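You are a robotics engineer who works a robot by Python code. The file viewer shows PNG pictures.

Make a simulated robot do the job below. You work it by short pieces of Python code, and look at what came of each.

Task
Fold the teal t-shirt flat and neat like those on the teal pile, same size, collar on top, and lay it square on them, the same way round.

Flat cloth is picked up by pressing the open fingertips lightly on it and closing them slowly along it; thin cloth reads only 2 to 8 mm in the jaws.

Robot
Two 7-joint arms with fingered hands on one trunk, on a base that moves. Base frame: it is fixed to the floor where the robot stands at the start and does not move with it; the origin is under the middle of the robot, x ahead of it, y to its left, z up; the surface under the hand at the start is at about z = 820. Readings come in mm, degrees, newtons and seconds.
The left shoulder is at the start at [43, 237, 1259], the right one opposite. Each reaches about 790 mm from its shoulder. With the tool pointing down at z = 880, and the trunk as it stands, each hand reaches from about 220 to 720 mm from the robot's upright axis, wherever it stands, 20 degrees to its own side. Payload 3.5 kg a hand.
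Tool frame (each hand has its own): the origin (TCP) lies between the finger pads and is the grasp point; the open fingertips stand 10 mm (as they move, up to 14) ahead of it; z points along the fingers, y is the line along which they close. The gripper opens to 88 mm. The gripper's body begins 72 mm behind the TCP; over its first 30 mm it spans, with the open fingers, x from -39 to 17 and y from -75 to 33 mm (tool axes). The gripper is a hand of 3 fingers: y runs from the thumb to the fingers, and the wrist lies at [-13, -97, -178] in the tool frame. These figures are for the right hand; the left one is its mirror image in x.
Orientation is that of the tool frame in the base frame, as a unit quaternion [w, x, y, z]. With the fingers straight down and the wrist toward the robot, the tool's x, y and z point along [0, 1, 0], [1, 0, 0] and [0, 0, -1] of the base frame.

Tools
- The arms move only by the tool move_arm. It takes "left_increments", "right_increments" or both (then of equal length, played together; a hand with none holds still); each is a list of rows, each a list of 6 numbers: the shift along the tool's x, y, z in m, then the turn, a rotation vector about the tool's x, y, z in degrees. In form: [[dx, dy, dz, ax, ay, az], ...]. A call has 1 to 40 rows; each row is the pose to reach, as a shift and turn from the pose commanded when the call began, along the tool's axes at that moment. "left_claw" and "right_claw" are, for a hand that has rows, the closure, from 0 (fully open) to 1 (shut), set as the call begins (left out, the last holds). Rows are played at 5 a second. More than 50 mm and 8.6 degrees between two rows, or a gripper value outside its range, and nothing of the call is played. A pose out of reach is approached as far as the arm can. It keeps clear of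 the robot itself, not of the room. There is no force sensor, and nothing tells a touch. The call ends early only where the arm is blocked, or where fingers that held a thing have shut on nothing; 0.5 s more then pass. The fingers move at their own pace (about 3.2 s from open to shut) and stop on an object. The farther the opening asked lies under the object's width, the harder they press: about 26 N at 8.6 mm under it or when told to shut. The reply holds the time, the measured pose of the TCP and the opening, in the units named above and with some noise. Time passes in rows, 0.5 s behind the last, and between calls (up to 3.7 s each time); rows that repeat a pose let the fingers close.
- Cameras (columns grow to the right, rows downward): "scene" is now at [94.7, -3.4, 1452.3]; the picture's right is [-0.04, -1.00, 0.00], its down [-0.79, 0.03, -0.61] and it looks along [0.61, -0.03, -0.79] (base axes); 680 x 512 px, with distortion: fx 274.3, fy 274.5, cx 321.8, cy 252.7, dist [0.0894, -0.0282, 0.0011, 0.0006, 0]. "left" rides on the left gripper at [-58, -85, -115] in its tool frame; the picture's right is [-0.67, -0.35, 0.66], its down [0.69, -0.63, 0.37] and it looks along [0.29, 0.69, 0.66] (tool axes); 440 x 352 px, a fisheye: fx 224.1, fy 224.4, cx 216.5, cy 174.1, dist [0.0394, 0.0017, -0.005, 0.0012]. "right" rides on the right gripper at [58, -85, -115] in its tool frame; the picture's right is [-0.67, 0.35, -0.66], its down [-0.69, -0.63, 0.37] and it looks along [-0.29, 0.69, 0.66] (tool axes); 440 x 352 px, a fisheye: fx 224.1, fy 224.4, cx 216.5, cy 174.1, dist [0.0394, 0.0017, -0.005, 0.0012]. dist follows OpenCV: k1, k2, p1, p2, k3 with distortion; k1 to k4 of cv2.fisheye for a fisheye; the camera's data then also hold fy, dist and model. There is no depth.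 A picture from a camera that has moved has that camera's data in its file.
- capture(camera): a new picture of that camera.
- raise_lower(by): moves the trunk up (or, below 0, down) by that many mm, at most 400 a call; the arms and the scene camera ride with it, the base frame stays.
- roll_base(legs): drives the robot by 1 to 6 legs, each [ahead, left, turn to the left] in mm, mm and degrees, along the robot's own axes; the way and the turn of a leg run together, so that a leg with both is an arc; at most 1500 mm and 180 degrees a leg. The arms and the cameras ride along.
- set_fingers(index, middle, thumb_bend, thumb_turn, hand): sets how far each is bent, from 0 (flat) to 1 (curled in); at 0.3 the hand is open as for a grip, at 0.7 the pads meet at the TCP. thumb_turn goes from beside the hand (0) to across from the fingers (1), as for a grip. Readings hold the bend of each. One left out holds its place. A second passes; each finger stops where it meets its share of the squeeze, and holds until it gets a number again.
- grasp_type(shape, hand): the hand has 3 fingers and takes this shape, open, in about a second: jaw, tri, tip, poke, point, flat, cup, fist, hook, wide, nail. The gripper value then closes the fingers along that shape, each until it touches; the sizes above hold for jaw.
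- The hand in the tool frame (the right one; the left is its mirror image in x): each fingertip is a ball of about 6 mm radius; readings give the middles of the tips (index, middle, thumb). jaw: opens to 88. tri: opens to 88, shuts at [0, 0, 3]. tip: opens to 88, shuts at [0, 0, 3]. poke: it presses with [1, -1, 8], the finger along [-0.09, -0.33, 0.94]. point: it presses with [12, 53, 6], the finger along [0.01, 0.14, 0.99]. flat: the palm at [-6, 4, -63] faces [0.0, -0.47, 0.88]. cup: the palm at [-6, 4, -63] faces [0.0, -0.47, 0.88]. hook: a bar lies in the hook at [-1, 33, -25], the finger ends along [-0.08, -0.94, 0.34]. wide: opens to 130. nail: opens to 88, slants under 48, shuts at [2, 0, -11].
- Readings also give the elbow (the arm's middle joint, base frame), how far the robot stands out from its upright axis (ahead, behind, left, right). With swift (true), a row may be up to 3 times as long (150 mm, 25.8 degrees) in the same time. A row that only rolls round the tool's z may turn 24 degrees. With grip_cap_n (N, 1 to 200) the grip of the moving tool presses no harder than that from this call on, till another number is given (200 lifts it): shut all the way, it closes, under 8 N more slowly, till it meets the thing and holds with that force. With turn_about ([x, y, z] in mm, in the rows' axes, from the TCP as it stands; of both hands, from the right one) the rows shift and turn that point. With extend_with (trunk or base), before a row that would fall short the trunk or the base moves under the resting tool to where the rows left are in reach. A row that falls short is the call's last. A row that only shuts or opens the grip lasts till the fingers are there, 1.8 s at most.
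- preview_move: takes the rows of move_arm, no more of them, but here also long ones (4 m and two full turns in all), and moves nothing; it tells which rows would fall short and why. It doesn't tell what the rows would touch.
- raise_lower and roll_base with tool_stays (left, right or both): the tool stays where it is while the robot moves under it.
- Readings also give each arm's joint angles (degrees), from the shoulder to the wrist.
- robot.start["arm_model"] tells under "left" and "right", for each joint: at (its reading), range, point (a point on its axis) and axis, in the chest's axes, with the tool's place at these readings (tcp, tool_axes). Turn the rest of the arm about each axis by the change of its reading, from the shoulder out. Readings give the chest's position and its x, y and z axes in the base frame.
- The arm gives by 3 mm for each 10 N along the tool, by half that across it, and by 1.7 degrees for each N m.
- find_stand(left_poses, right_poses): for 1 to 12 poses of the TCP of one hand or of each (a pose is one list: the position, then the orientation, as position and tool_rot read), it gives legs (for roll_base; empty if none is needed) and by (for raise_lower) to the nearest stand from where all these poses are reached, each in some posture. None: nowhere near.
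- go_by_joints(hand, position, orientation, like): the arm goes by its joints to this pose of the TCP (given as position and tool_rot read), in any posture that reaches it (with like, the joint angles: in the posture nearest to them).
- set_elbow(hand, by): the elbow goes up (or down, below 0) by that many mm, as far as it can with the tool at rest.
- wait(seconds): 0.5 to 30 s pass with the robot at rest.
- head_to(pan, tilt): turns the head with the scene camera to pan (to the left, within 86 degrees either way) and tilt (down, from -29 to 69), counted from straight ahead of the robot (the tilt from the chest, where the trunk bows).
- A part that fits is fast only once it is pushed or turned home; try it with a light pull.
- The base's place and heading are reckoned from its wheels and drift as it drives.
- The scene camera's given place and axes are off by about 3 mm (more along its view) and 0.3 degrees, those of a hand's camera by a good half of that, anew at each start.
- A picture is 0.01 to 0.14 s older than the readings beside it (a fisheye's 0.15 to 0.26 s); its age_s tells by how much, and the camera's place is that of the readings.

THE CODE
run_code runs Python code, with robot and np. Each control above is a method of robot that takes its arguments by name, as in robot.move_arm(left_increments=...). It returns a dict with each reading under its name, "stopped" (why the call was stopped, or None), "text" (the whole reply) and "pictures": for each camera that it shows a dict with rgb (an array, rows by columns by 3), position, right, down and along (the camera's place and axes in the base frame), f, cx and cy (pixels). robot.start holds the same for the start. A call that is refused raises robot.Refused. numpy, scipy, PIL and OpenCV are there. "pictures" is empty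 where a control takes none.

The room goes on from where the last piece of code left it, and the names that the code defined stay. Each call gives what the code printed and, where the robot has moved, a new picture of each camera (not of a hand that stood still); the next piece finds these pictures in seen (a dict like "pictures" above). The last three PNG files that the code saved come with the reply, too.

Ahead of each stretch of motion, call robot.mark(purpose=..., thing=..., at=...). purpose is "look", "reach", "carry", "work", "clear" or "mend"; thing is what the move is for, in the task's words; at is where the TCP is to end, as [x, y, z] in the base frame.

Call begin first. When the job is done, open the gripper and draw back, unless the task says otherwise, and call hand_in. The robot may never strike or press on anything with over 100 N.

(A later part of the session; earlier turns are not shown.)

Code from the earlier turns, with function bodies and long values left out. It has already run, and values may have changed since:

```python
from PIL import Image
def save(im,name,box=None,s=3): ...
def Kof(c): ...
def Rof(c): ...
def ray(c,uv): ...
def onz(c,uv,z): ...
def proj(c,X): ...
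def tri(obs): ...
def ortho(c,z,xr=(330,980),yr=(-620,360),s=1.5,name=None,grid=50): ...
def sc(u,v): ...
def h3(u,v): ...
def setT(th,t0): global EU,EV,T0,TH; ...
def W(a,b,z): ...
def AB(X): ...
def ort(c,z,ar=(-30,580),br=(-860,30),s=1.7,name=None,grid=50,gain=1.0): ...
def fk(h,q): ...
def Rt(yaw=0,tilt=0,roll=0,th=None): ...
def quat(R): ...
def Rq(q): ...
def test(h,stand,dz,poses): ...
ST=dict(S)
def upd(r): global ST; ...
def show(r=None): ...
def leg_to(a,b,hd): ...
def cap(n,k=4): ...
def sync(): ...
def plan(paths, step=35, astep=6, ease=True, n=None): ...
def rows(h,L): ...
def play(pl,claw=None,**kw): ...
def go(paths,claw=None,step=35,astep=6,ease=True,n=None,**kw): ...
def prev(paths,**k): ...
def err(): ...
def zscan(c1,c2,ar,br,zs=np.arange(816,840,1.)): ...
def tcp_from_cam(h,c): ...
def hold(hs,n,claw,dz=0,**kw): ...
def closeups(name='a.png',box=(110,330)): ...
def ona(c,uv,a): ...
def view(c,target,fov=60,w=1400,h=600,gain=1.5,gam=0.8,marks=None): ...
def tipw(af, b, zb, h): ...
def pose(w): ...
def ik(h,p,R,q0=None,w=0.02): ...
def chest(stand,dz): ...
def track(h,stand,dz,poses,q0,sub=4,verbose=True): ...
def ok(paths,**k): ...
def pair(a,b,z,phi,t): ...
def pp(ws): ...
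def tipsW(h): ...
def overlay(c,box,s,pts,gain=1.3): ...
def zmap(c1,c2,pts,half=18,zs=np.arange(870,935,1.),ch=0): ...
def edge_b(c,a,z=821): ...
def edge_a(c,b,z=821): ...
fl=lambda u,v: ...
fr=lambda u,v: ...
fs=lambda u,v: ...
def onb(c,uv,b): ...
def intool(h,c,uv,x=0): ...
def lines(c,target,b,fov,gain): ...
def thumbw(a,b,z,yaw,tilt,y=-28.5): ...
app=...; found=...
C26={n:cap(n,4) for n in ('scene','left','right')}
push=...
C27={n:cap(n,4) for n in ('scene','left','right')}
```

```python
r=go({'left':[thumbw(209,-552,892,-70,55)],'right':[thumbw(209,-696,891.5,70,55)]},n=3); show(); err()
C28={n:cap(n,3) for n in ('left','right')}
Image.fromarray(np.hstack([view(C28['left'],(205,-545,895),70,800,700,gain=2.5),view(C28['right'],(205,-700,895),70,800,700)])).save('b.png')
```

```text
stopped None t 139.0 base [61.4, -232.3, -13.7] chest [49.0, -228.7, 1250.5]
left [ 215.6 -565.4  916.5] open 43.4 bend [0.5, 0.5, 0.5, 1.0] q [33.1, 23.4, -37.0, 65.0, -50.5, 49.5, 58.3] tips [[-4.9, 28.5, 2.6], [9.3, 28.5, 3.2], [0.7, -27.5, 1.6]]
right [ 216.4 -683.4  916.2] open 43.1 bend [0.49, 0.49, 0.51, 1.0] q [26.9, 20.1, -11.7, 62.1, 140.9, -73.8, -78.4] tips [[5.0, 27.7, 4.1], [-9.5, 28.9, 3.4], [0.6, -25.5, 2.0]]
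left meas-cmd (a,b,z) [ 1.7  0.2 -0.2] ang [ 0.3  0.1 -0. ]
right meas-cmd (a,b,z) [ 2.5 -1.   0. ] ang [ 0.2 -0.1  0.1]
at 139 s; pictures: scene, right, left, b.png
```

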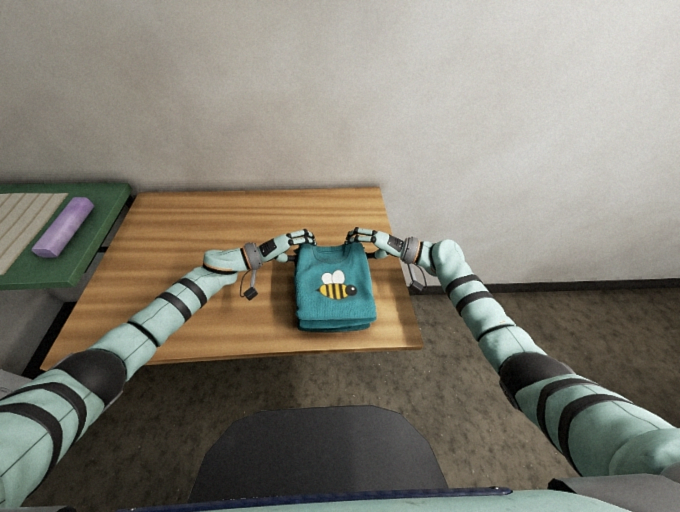

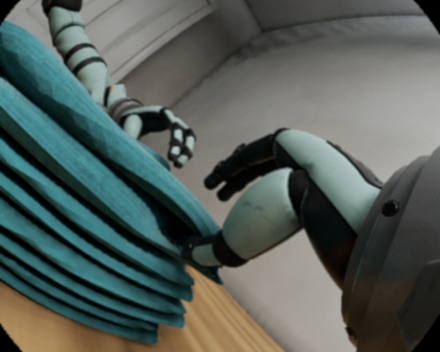

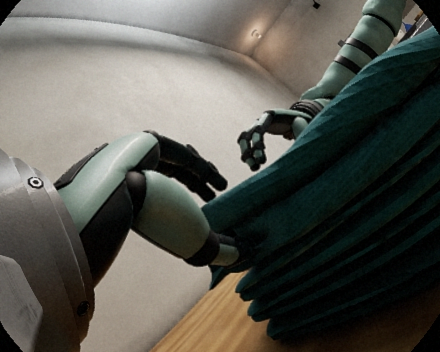

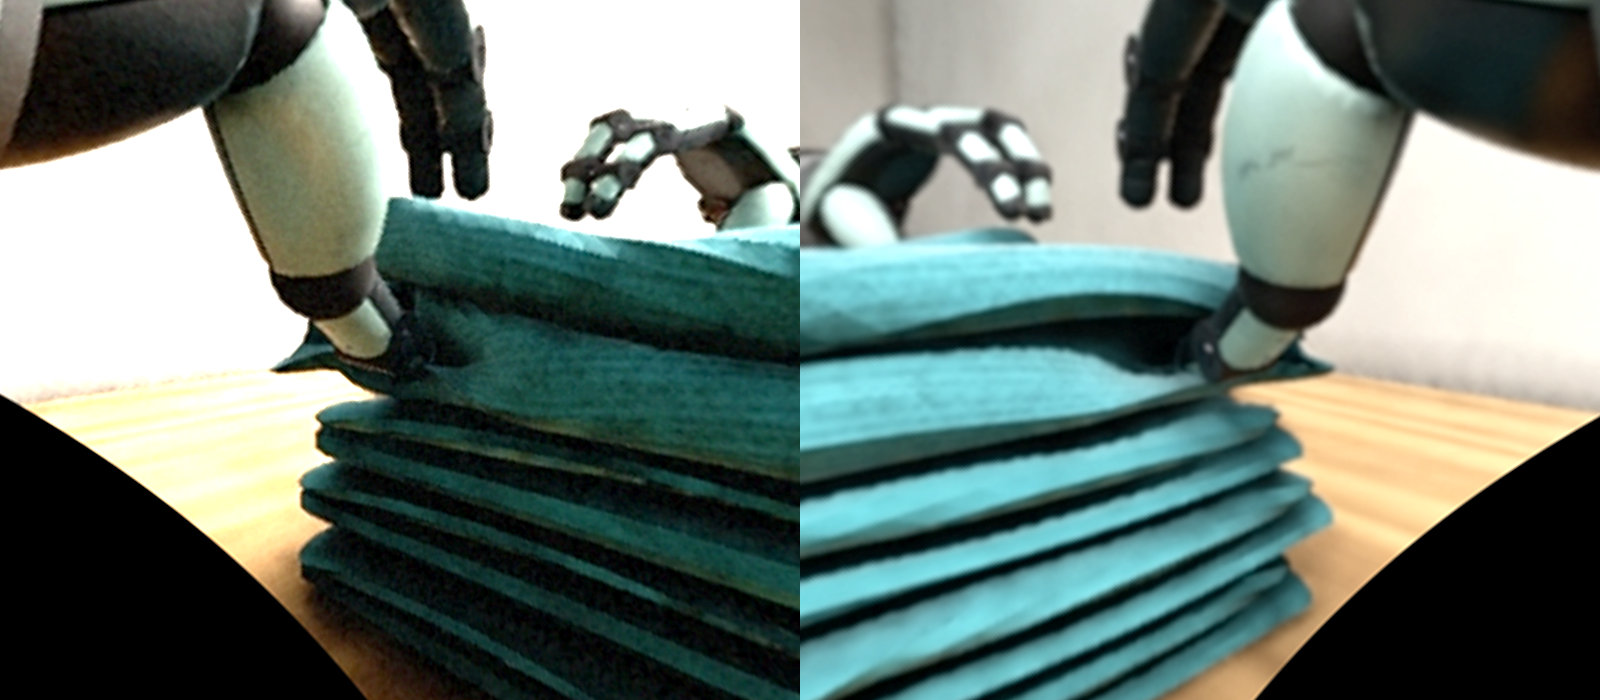

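```python
show()
print(tipsW('left'), tipsW('right'))
ort(cap('scene'),897,(-30,320),(-790,-460),3.2,name='a.png',gain=1.3)
```

```text
stopped None t 139.0 base [61.4, -232.3, -13.7] chest [49.0, -228.7, 1250.5]
left [ 215.6 -565.4  916.5] open 43.4 bend [0.5, 0.5, 0.5, 1.0] q [33.1, 23.4, -37.0, 65.0, -50.5, 49.5, 58.3] tips [[-4.9, 28.5, 2.6], [9.3, 28.5, 3.2], [0.7, -27.5, 1.6]]
right [ 216.4 -683.4  916.2] open 43.1 bend [0.49, 0.49, 0.51, 1.0] q [26.9, 20.1, -11.7, 62.1, 140.9, -73.8, -78.4] tips [[5.0, 27.7, 4.1], [-9.5, 28.9, 3.4], [0.6, -25.5, 2.0]]
[array([ 566.94932712, -361.12502168,  938.26010911]), array([ 581.11161414, -359.97613302,  937.92892744]), array([ 568.74175703, -327.53815544,  893.12620156])] [array([ 549.43821123, -438.16247408,  936.48544826]), array([ 561.57807716, -446.09410404,  937.86127574]), array([ 535.16151917, -467.52853488,  894.20282137])]
at 139 s; pictures: a.png
```

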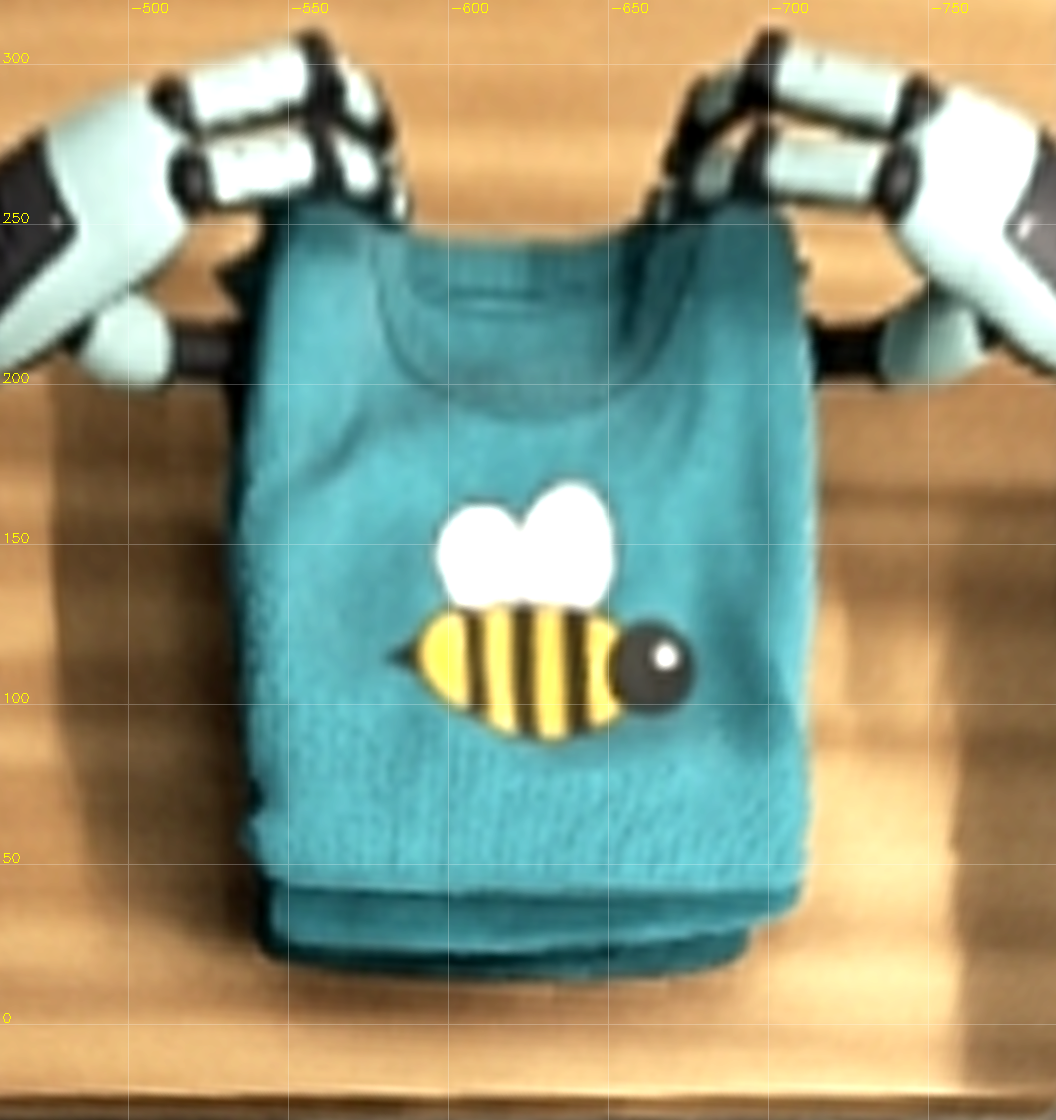

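```python
cl=cap('left'); cr=cap('right')
from PIL import Image
Image.fromarray(np.hstack([cl['rgb'],cr['rgb']])).resize((1760,704),Image.LANCZOS).save('b.png')
P={'left':[thumbw(209,-550,903,-70,55),thumbw(205,-520,906,-70,55),thumbw(200,-490,908,-70,55)],
   'right':[thumbw(209,-698,903,70,55),thumbw(205,-725,906,70,55),thumbw(200,-752,908,70,55)]}
ok(P,step=12)
```

```text
every row is in reach
at 139 s; pictures: scene, b.png
```

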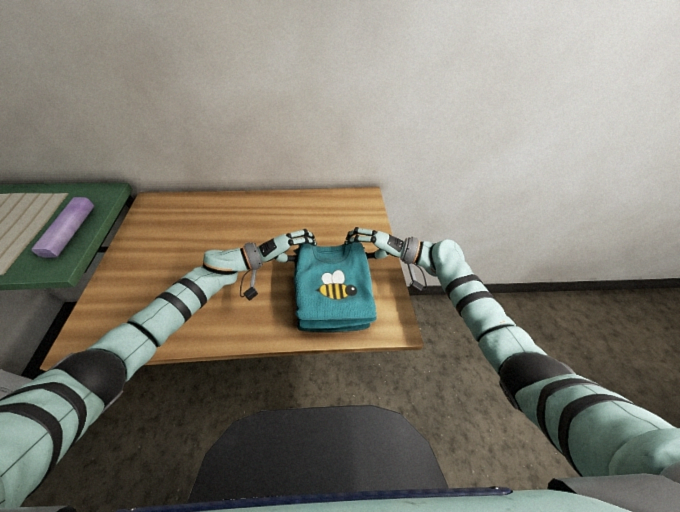

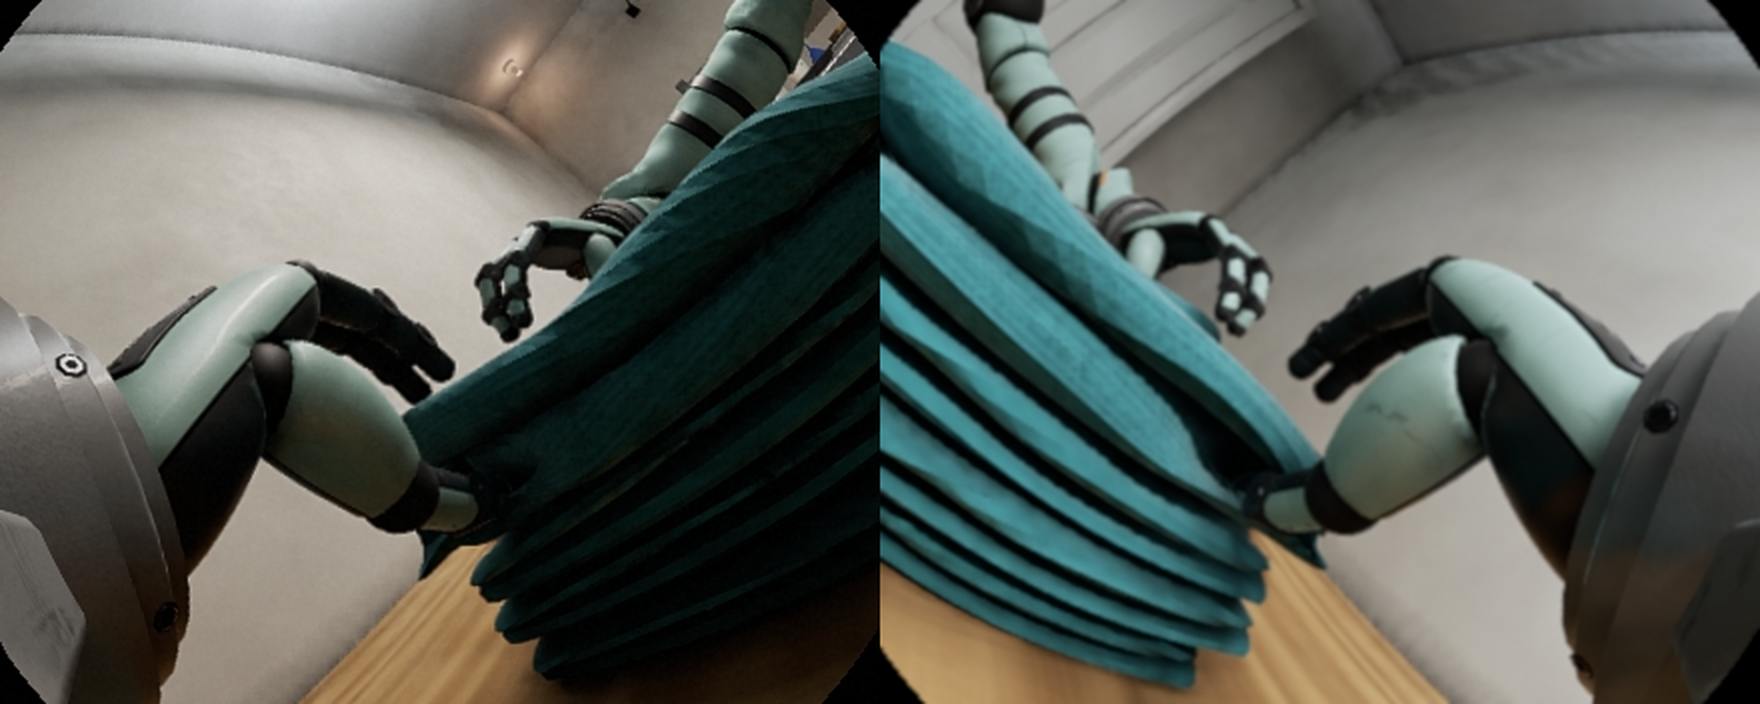

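```python
robot.mark(purpose='clear',thing='teal t-shirt',at=[float(x) for x in W(*P['left'][-1][:3])])
r=go(P,step=10)
show()
ort(cap('scene'),897,(-30,320),(-790,-460),3.2,name='a.png',gain=1.3)
cl=cap('left'); cr=cap('right')
Image.fromarray(np.vstack([view(cl,(170,-545,890),90,1400,600,gain=2.5),view(cr,(170,-700,890),90,1400,600,gain=1.2)])).save('b.png')
```

```text
stopped None t 141.3 base [61.4, -232.3, -13.7] chest [49.7, -228.7, 1250.7]
left [ 206.9 -503.4  931.3] open 45.1 bend [0.5, 0.5, 0.49, 1.0] q [29.0, 31.3, -33.4, 71.5, -51.5, 53.8, 60.6] tips [[-4.9, 28.5, 2.6], [9.3, 28.5, 3.2], [-0.3, -30.1, 3.1]]
right [ 207.1 -738.1  931.5] open 45.7 bend [0.49, 0.49, 0.48, 1.0] q [24.4, 25.9, -8.8, 65.2, 145.3, -79.0, -74.3] tips [[5.0, 27.7, 4.1], [-9.5, 28.9, 3.4], [0.6, -31.1, 2.9]]
at 141 s; pictures: scene, right, left, a.png, b.png
```

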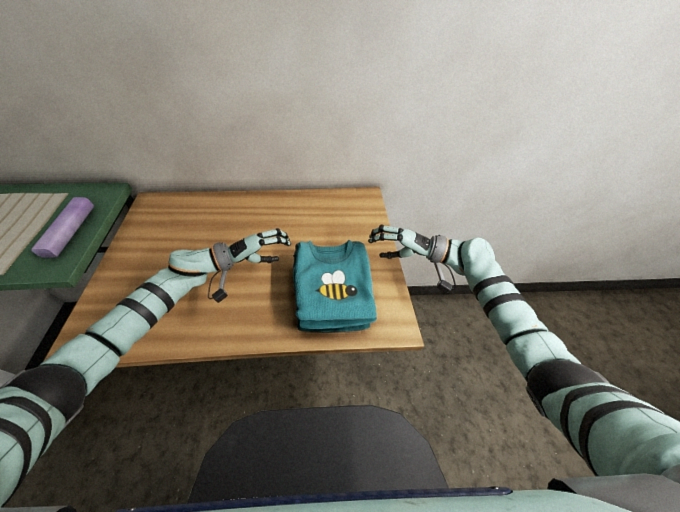

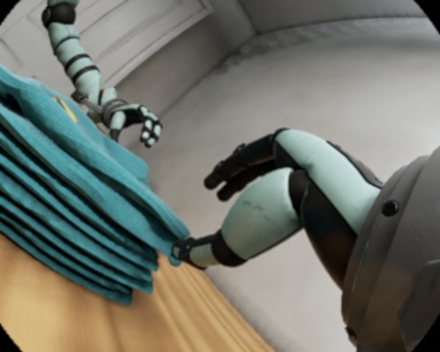

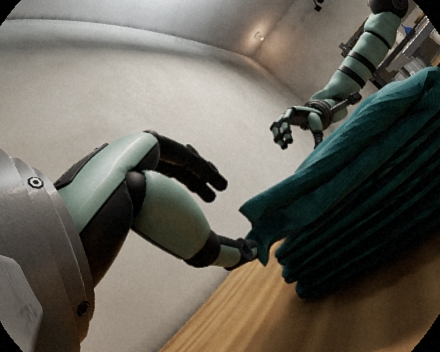

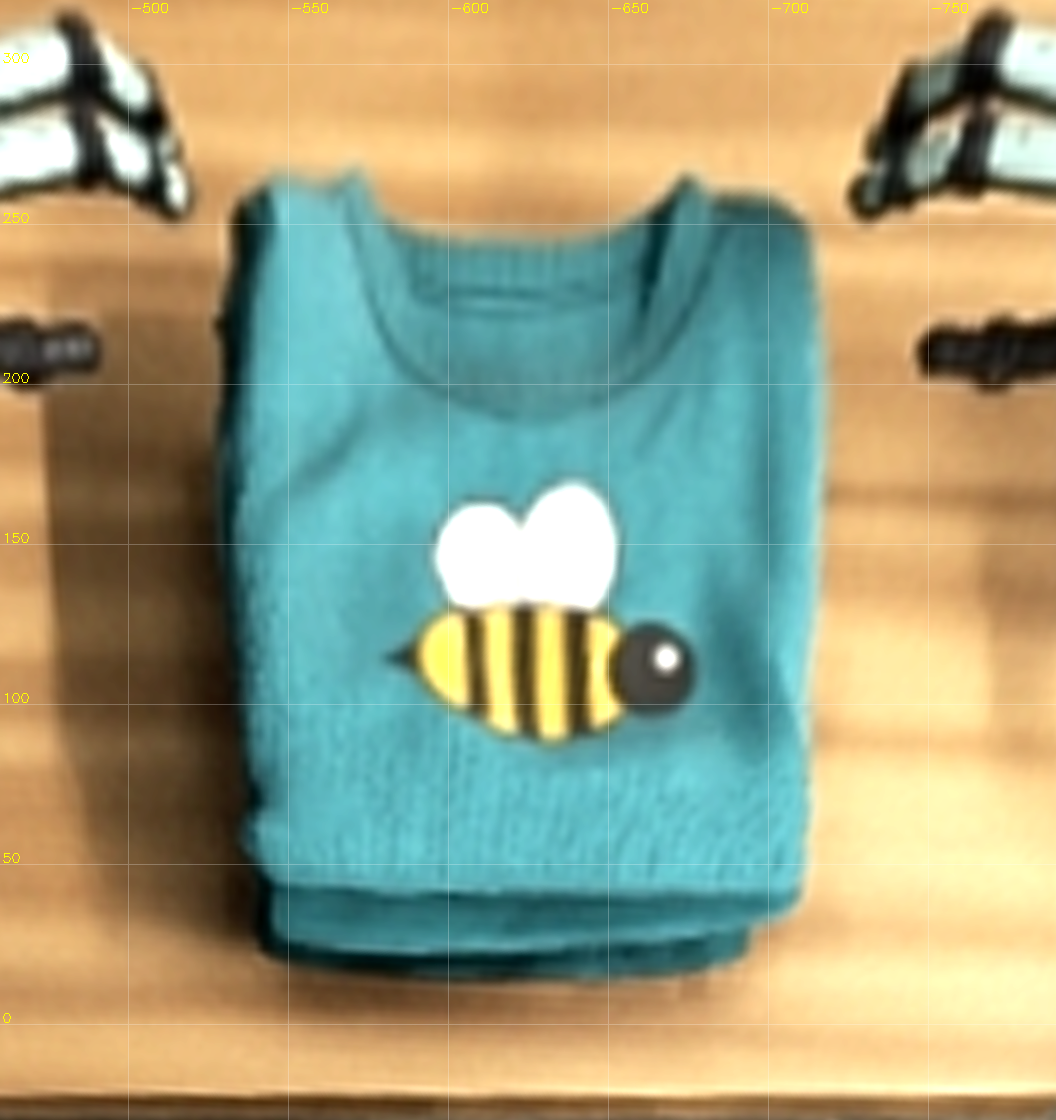

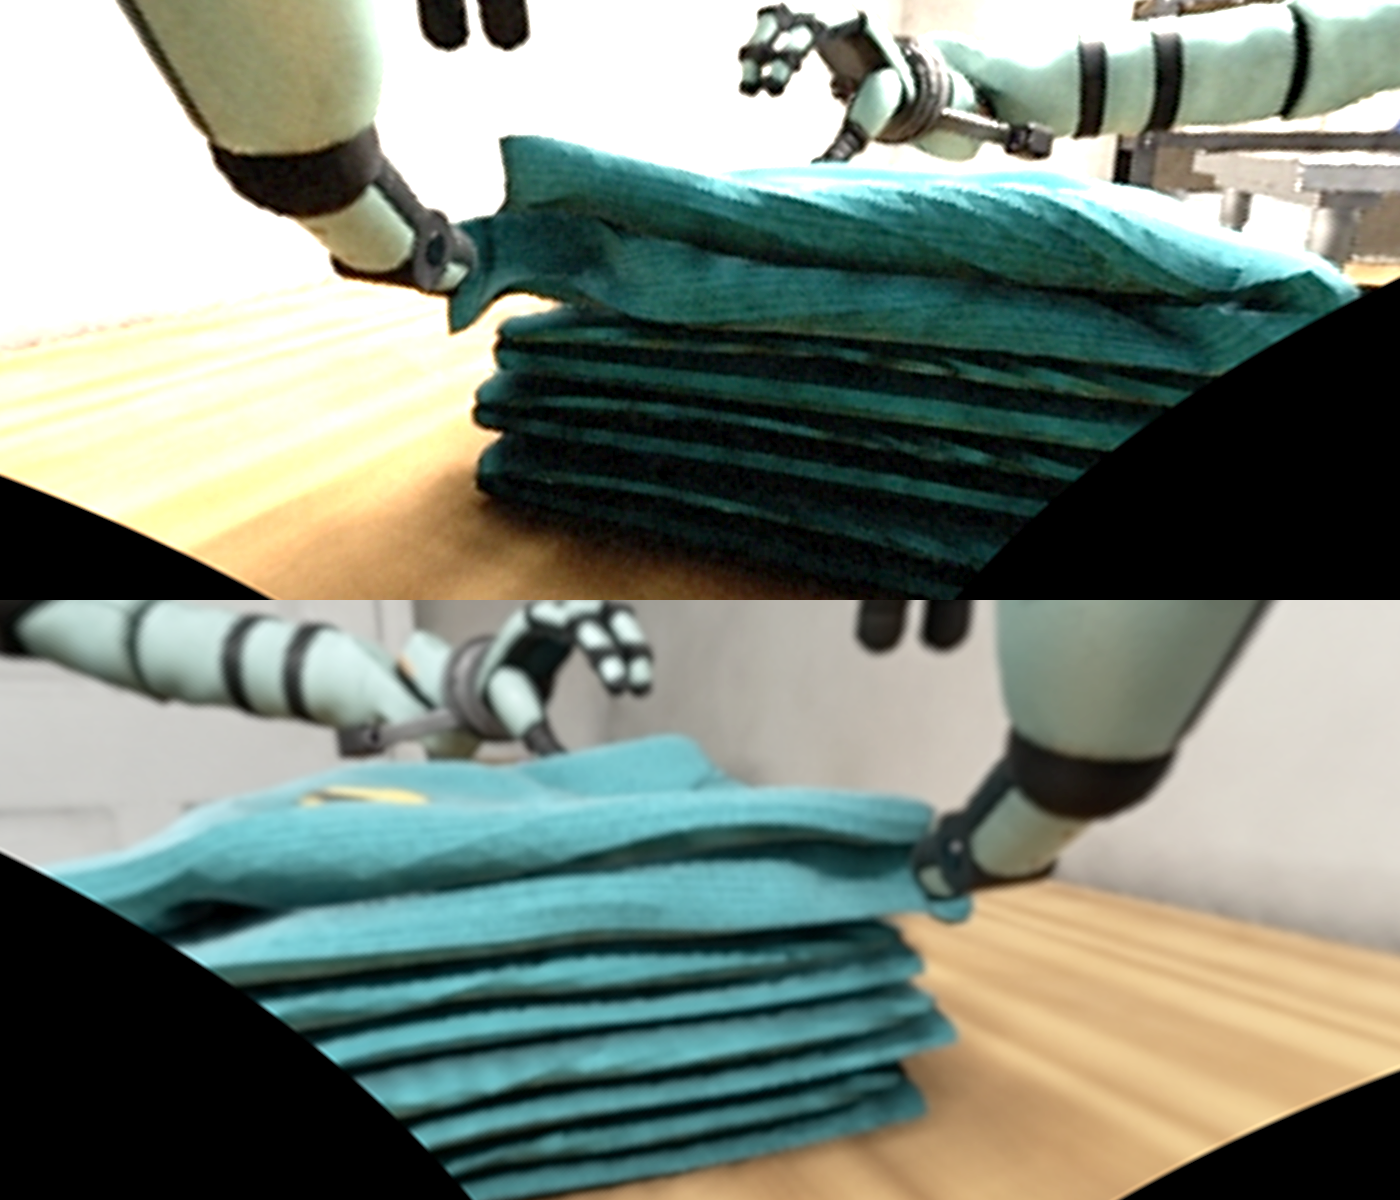

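```python
cs=cap('scene')
def vray(c,target,fov,w,h,u,v):
    p=np.array(c['position']); z=W(*target)-p; z/=np.linalg.norm(z)
    x=np.cross(z,[0,0,1.]); x/=np.linalg.norm(x); y=np.cross(z,x); f=w/2/np.tan(np.radians(fov/2))
    d=z+(u-w/2)/f*x+(v-h/2)/f*y
    return p,d/np.linalg.norm(d)
def oray(c,a,b,z):
    p=np.array(c['position']); d=W(a,b,z)-p; return p,d/np.linalg.norm(d)
def meet(rs):
    A=sum(np.eye(3)-np.outer(d,d) for p,d in rs); B=sum((np.eye(3)-np.outer(d,d))@p for p,d in rs)
    X=np.linalg.solve(A,B); return np.round(AB(X),1),[round(float(np.linalg.norm(np.cross(X-p,d))),1) for p,d in rs]
L=lambda u,v: vray(cl,(170,-545,890),90,1400,600,u,v)
Rr=lambda u,v: vray(cr,(170,-700,890),90,1400,600,u,v-600)
print('cams',np.round(AB(cl['position'])),np.round(AB(cr['position'])))
print('left shoulder',meet([L(503,137),oray(cs,265,-546,897)]),meet([L(503,137),Rr(690,738),oray(cs,265,-546,897)]))
print('left lower corner',meet([L(455,330),oray(cs,250,-534,897)]), meet([L(455,330),oray(cs,219,-528,897)]))
print('right shoulder',meet([Rr(930,803),oray(cs,255,-708,897)]))
def atb(r,b):
    p,d=r; P0=np.array(AB(p)); P1=np.array(AB(p+d*100)); t=(b-P0[1])/(P1[1]-P0[1]); return np.round(P0+t*(P1-P0),1)
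for uv in [(455,330),(462,222),(500,335),(475,410),(480,488),(505,205),(600,155),(700,175)]: print(uv,atb(L(*uv),-533),atb(L(*uv),-545))
for uv in [(968,912),(930,803),(920,965),(955,1040),(922,1110),(700,795),(400,805)]: print(uv,atb(Rr(*uv),-711),atb(Rr(*uv),-700))
Image.fromarray(np.vstack([view(cl,(230,-540,890),45,1400,700,gain=2.5),view(cr,(230,-700,890),45,1400,700,gain=1.2)])).save('b.png')
```

```text
cams [ 103. -389.  928.] [ 102. -853.  928.]
left shoulder (array([ 233.4, -549.4,  931. ]), [2.4, 2.4]) (array([ 232.7, -548.9,  930.5]), [1.9, 1.4, 3.0])
left lower corner (array([ 252.2, -537.2,  880.7]), [9.5, 9.5]) (array([ 231.8, -526.4,  880.3]), [0.0, 0.0])
right shoulder (array([ 239.4, -703. ,  912.8]), [2.2, 2.2])
(455, 330) [ 238. -533.  878.] [ 249.2 -545.   873.8]
(462, 222) [ 232.7 -533.   907.8] [ 243.5 -545.   906.1]
(500, 335) [ 222.7 -533.   878.2] [ 232.7 -545.   874.1]
(475, 410) [ 233.1 -533.   855.4] [ 244.  -545.   849.3]
(480, 488) [ 233.4 -533.   831.6] [ 244.3 -545.   823.5]
(505, 205) [ 218.4 -533.   912.8] [ 228.1 -545.   911.5]
(600, 155) [ 190.2 -533.   925.3] [ 197.5 -545.   925.1]
(700, 175) [ 164.8 -533.   921.2] [ 170.  -545.   920.6]
(968, 912) [ 246.2 -711.   881.9] [ 257.3 -700.   878.3]
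(930, 803) [ 230.  -711.   912.4] [ 239.9 -700.   911.2]
(920, 965) [ 230.6 -711.   868.6] [ 240.5 -700.   864. ]
(955, 1040) [ 245.5 -711.   844. ] [ 256.6 -700.   837.5]
(922, 1110) [ 235.2 -711.   824.1] [ 245.5 -700.   816.1]
(700, 795) [ 165.1 -711.   916.4] [ 170.  -700.   915.5]
(400, 805) [ 104.2 -711.   916.4] [ 104.3 -700.   915.5]
at 141 s; pictures: b.png
```

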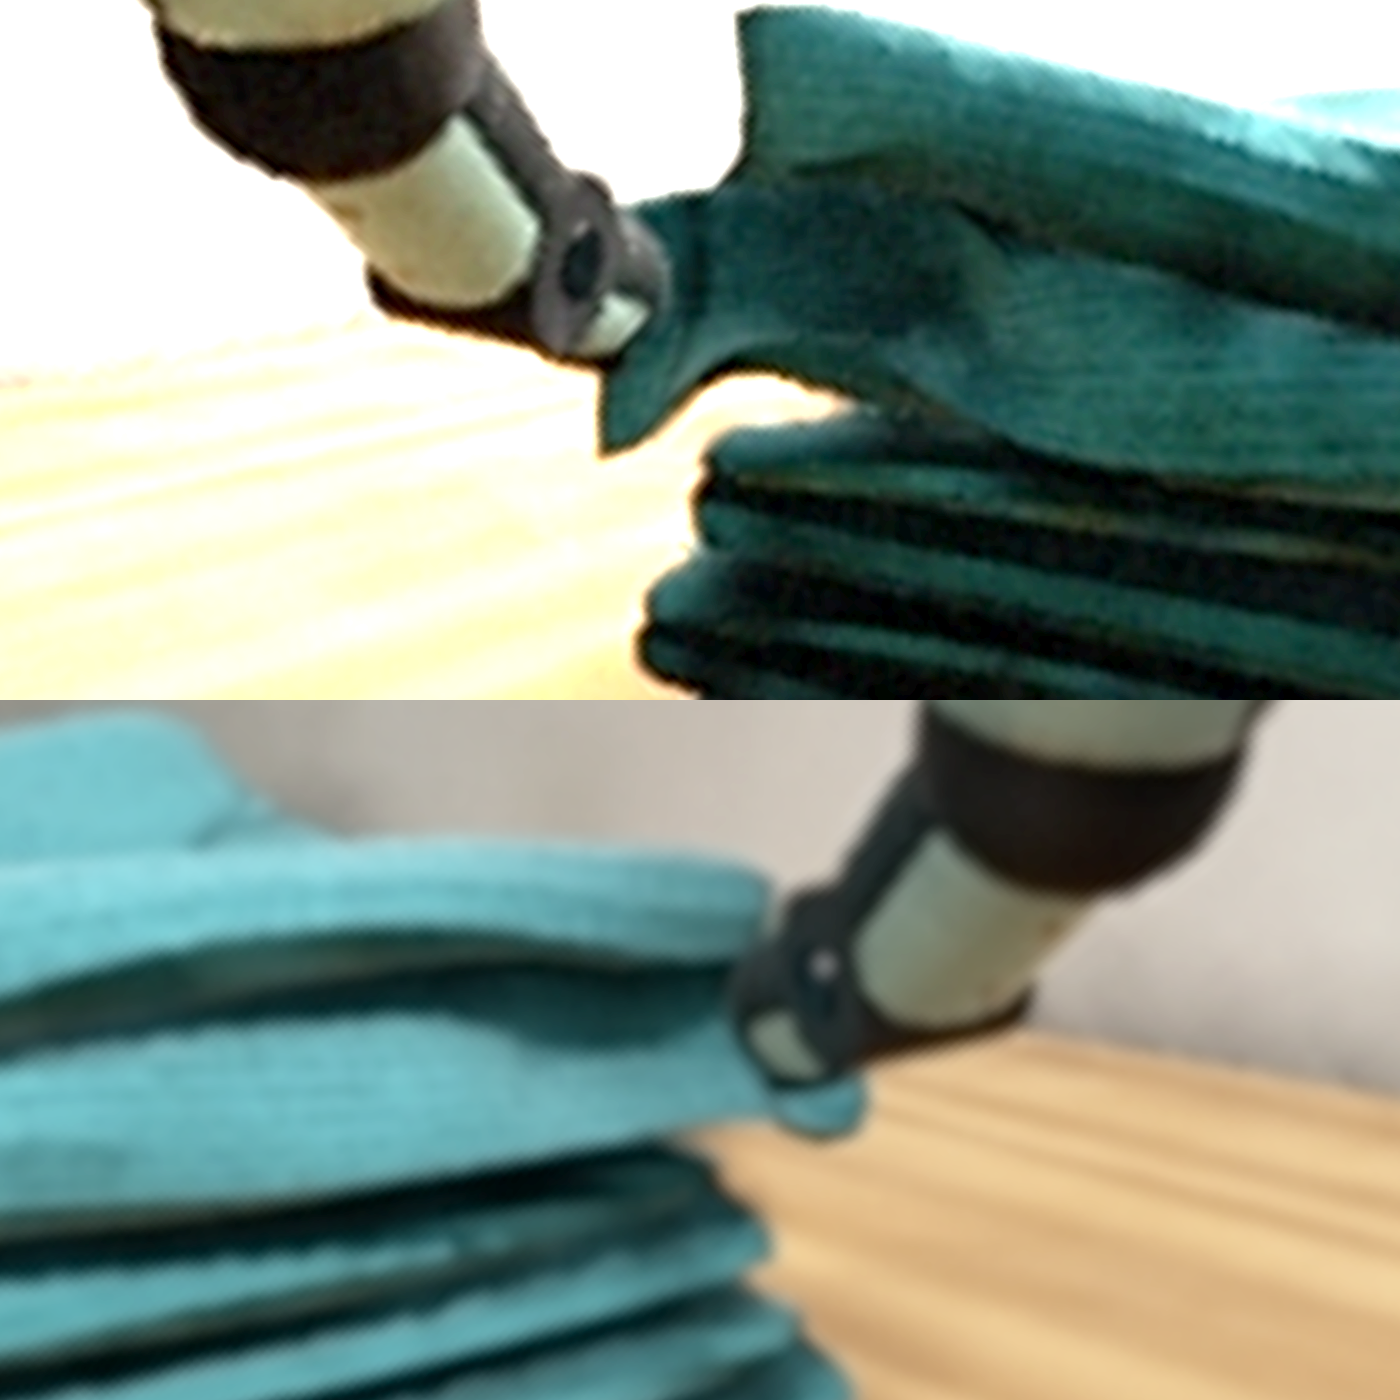

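```python
def ptw(a,b,z,yaw,tilt,v):
    p=W(a,b,z)-Rt(yaw,tilt)@np.array(v,float); return (*AB(p),yaw,tilt)
print(np.round(Rt(-70,28),2), Rt(-70,28)@np.array([0,-0.47,0.88]))
TIP=[0,89,-16]
A1=ptw(225,-500,965,-70,28,TIP); A2=ptw(236,-584,955,-70,28,TIP); A3=ptw(236,-588,901,-70,28,TIP)
print(np.round(A1),np.round(A2),np.round(A3))
ok({'left':[A2]},step=20)
ok({'left':[A2,A3]},step=20)
ok({'left':[A1,A2,A3]},step=20)
for nm,v in (('cam',[-58,-85,-115]),('wrist',[13,-97,-178]),('palm',[6,4,-63]),('thumbtip jaw',[0,-30,3])):
    print(nm,np.round(AB(W(*A3[:3])+Rt(-70,28)@np.array(v,float))),np.round(AB(W(*A2[:3])+Rt(-70,28)@np.array(v,float))))
```

```text
[[ 0.99  0.1   0.05]
 [ 0.11 -0.88 -0.47]
 [ 0.    0.47 -0.88]] [-2.09470479e-04  1.83849880e-03 -9.97645516e-01]
[ 201. -433.  909.  -70.   28.] [ 212. -517.  899.  -70.   28.] [ 212. -521.  845.  -70.   28.]
every row is in reach
every row is in reach
every row is in reach
cam [ 113. -420.  907.] [ 113. -416.  961.]
wrist [ 166. -358.  957.] [ 166. -354. 1011.]
palm [ 208. -495.  903.] [ 208. -491.  957.]
thumbtip jaw [ 203. -498.  828.] [ 203. -494.  882.]
at 141 s; pictures: scene
```

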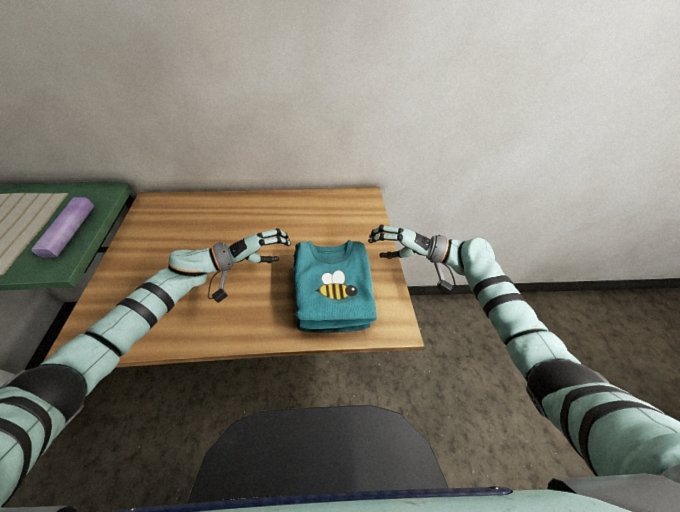

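```python
robot.mark(purpose='mend',thing='teal t-shirt',at=[float(x) for x in W(*A3[:3])])
r=robot.grasp_type(shape='flat',hand='left'); show(r)
tips=np.array(ST['left_fingertips'])
for t in tips: print(np.round(AB(W(*A3[:3])+Rt(-70,28)@t),1))
```

```text
stopped None t 142.2 base [61.4, -232.3, -13.7] chest [49.7, -228.7, 1250.8]
left [ 206.8 -503.3  931.7] open 0.0 bend [0.03, 0.02, 0.33, 0.08] q [29.0, 31.3, -33.4, 71.6, -51.5, 53.8, 60.6] tips [[-8.7, 77.3, -16.2], [8.3, 86.5, -13.0], [-40.4, 44.2, -38.7]]
right [ 207.2 -738.   931.6] open 45.7 bend [0.49, 0.49, 0.48, 1.0] q [24.4, 25.9, -8.8, 65.2, 145.3, -79.0, -74.3] tips [[5.0, 27.7, 4.1], [-9.5, 28.9, 3.4], [0.6, -31.1, 2.9]]
[ 224.3 -581.2  895.7]
[ 243.5 -584.4  897.2]
[ 180.9 -554.6  900. ]
at 142 s; pictures: scene, left
```

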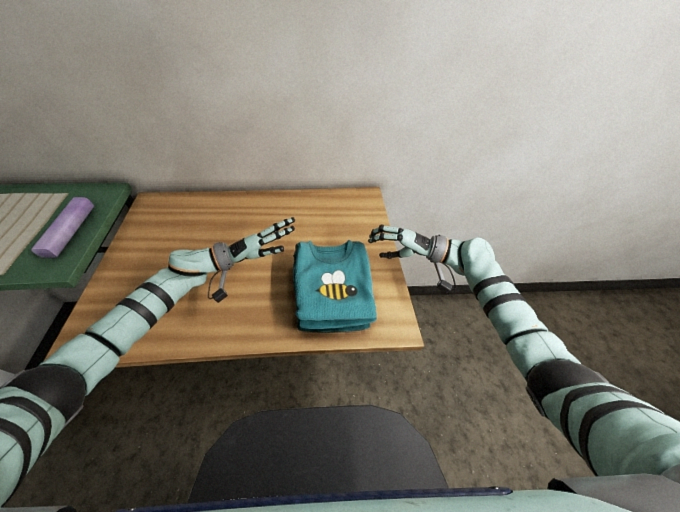

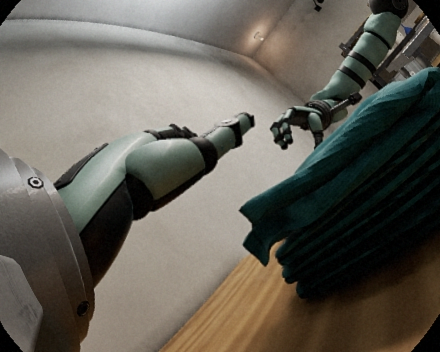

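```python
TIP=[8.3,86.5,-13]
A2=ptw(241,-580,952,-70,32,TIP); A3=ptw(242,-585,900,-70,32,TIP); A4=ptw(240,-575,955,-70,32,TIP)
for t in tips: print(np.round(AB(W(*A3[:3])+Rt(-70,32)@t),1))
if ok({'left':[A2,A3]},step=14):
    r=go({'left':[A2,A3]},step=14)
    show(); print([np.round(AB(t),1) for t in tipsW('left')])
    c1=cap('left'); s1=cap('scene')
    ort(s1,897,(-30,320),(-790,-460),3.2,name='a.png',gain=1.3)
    Image.fromarray(np.vstack([view(c1,(190,-540,890),80,1400,600,gain=2.5),view(cap('right'),(170,-700,890),90,1400,600,gain=1.2)])).save('b.png')
```

```text
[ 222.8 -581.9  897.8]
[ 242. -585.  900.]
[ 179.3 -555.1  899.4]
every row is in reach
stopped None t 144.7 base [61.4, -232.3, -13.7] chest [49.5, -228.9, 1250.8]
left [ 213.1 -525.4  842.8] open 0.0 bend [0.0, 0.0, 0.7, 0.0] q [38.7, 30.9, -50.8, 64.3, -61.3, 39.8, 78.4] tips [[-9.8, 81.2, -21.1], [8.9, 89.4, -15.5], [-34.2, 48.3, -39.9]]
right [ 207.1 -738.6  931.8] open 45.7 bend [0.49, 0.49, 0.48, 1.0] q [24.4, 25.9, -8.8, 65.2, 145.3, -79.0, -74.2] tips [[5.0, 27.7, 4.1], [-9.5, 28.9, 3.4], [0.6, -31.1, 2.9]]
[array([ 223.6, -582.7,  903.9]), array([ 244.6, -585.6,  903.6]), array([ 187.6, -555.6,  902.2])]
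at 146 s; pictures: scene, left, a.png, b.png
```

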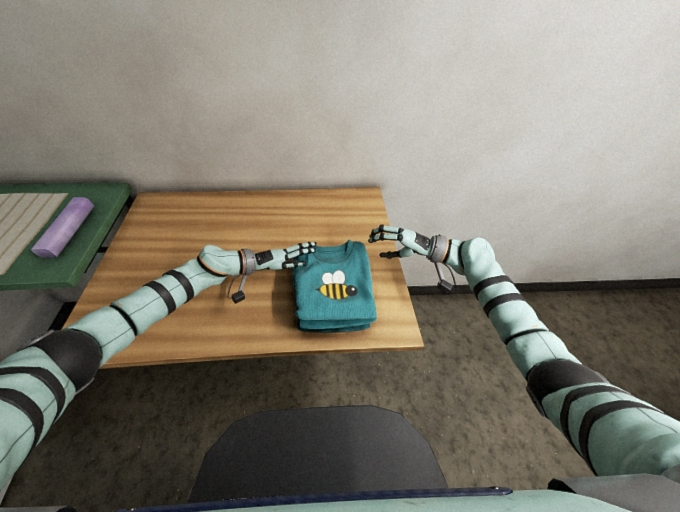

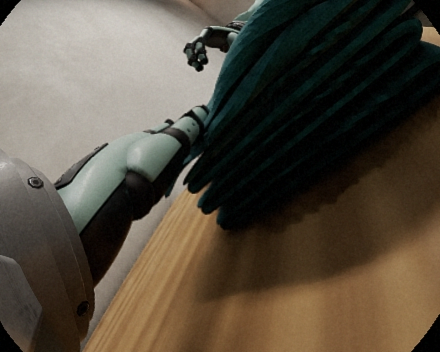

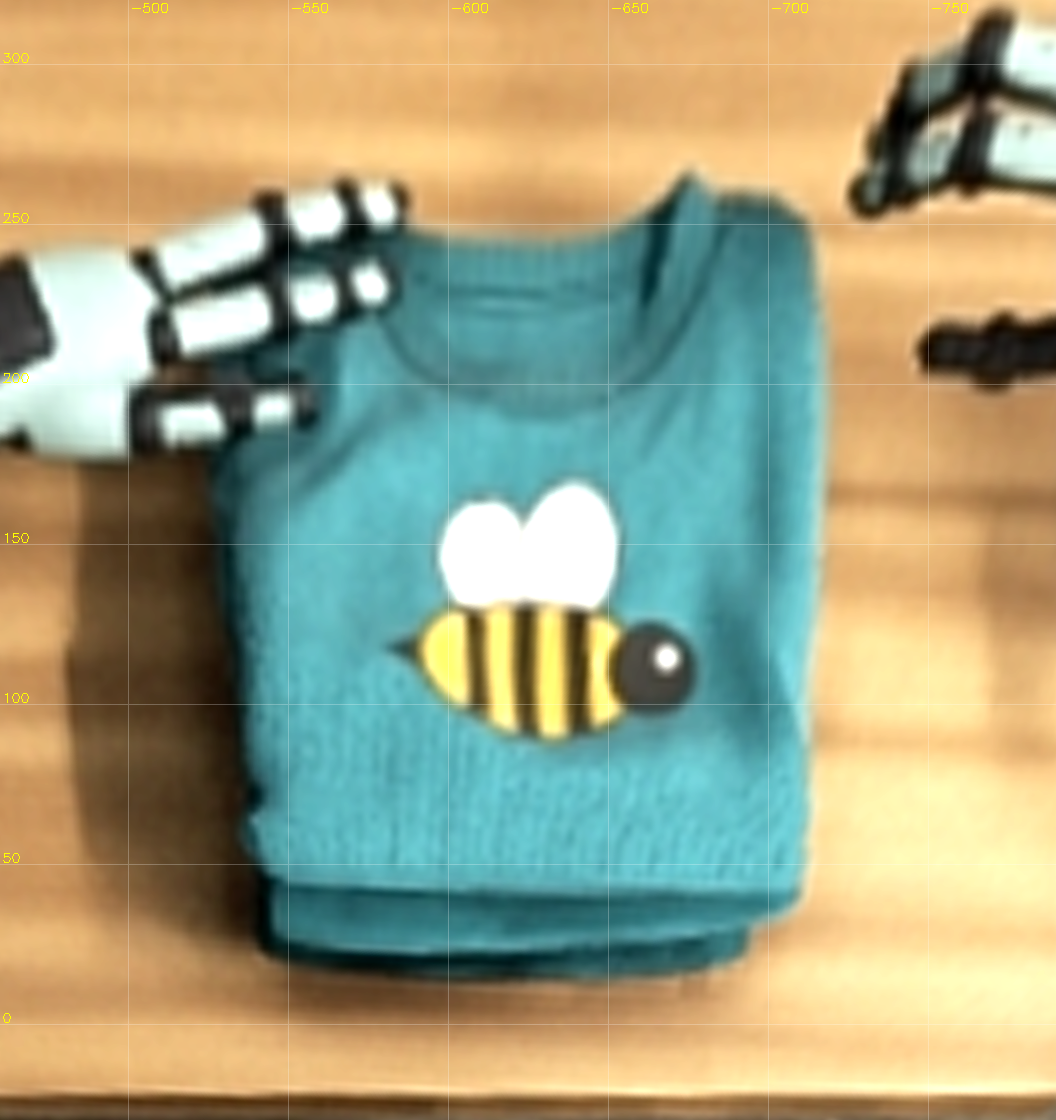

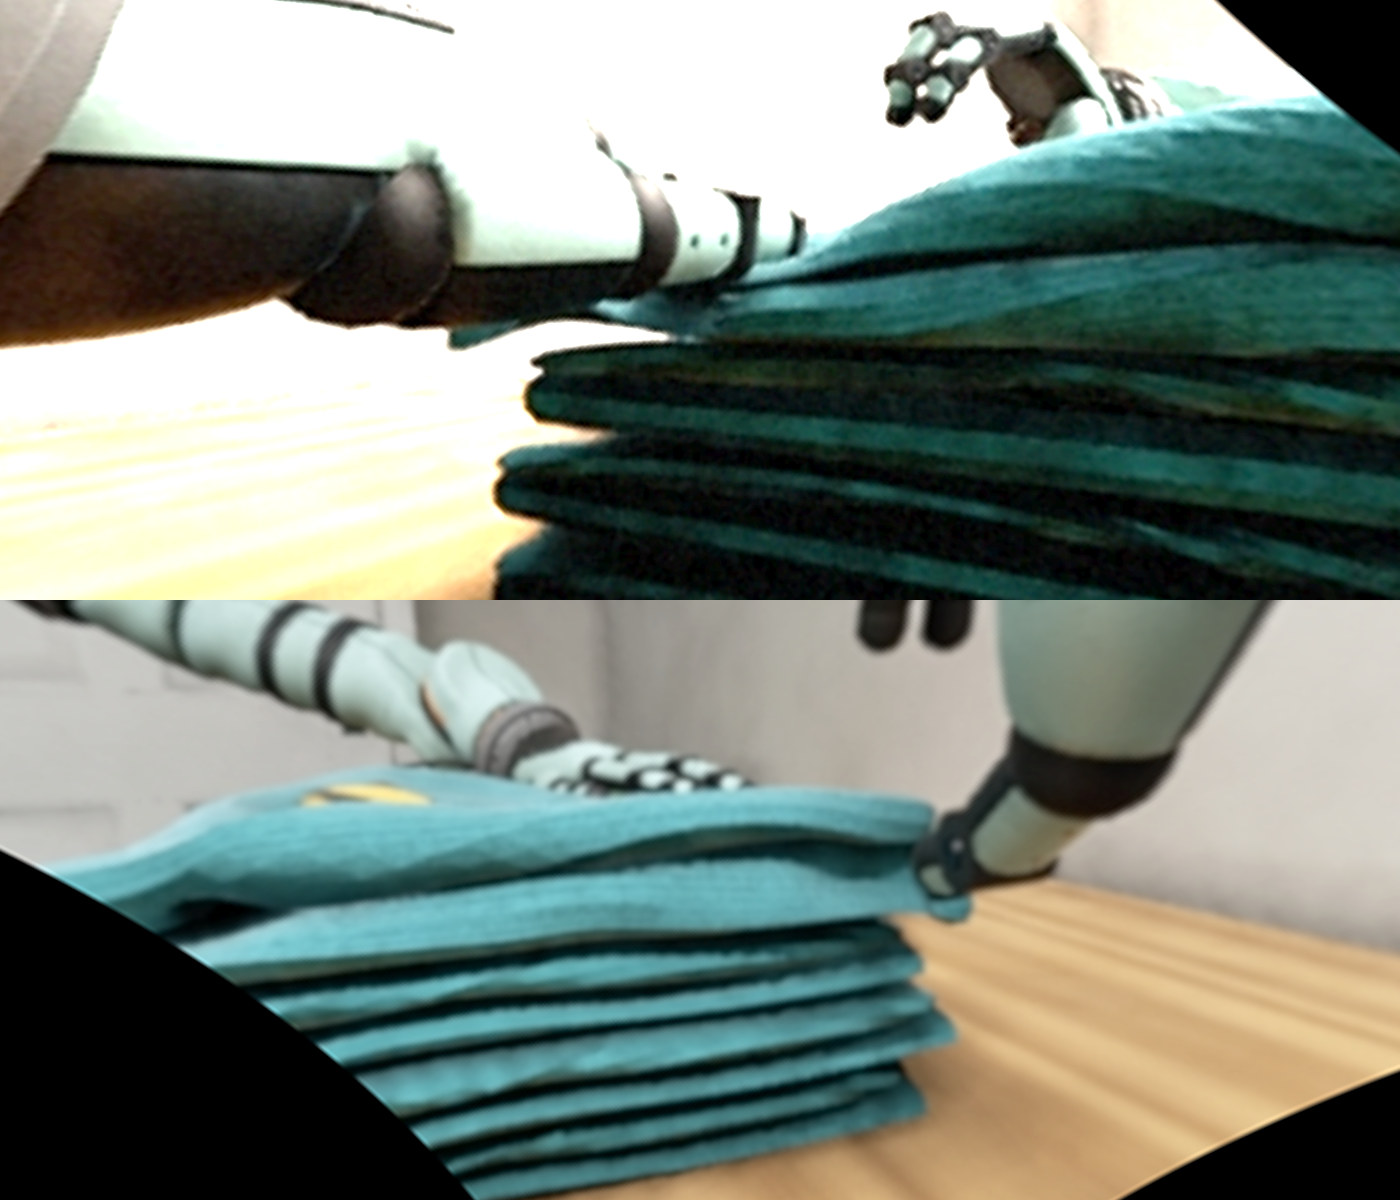

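```python
A3b=ptw(242,-585,896,-70,32,TIP); A4=ptw(240,-583,935,-70,32,TIP); A5=ptw(205,-560,960,-70,32,TIP)
if ok({'left':[A3b,A4,A5]},step=12):
    pl=plan({'left':[A3b]},35,6,True,2)
    pl['left']=list(pl['left'])+[pl['left'][-1]]
    play(pl)
    robot.mark(purpose='clear',thing='teal t-shirt',at=[float(x) for x in W(*A5[:3])])
    go({'left':[A4,A5]},step=14)
    show()
    cl=cap('left'); cs=cap('scene'); cr=cap('right')
    ort(cs,897,(-30,320),(-790,-460),3.2,name='a.png',gain=1.3)
    Image.fromarray(np.vstack([view(cl,(170,-545,890),90,1400,600,gain=2.5),view(cr,(170,-700,890),90,1400,600,gain=1.2)])).save('b.png')
```

```text
every row is in reach
stopped None t 148.5 base [61.4, -232.3, -13.7] chest [49.6, -228.5, 1250.7]
left [ 176.4 -499.8  901.8] open 80.6 bend [0.01, 0.0, 0.7, 0.0] q [37.3, 45.9, -54.2, 87.7, -62.7, 30.4, 95.5] tips [[-9.7, 79.9, -20.6], [8.9, 89.4, -15.5], [-33.9, 47.0, -39.1]]
right [ 207.2 -738.1  931.9] open 45.7 bend [0.49, 0.49, 0.48, 1.0] q [24.4, 25.9, -8.8, 65.1, 145.4, -79.0, -74.2] tips [[5.0, 27.7, 4.1], [-9.5, 28.9, 3.4], [0.6, -31.1, 2.9]]
at 149 s; pictures: scene, left, a.png, b.png
```

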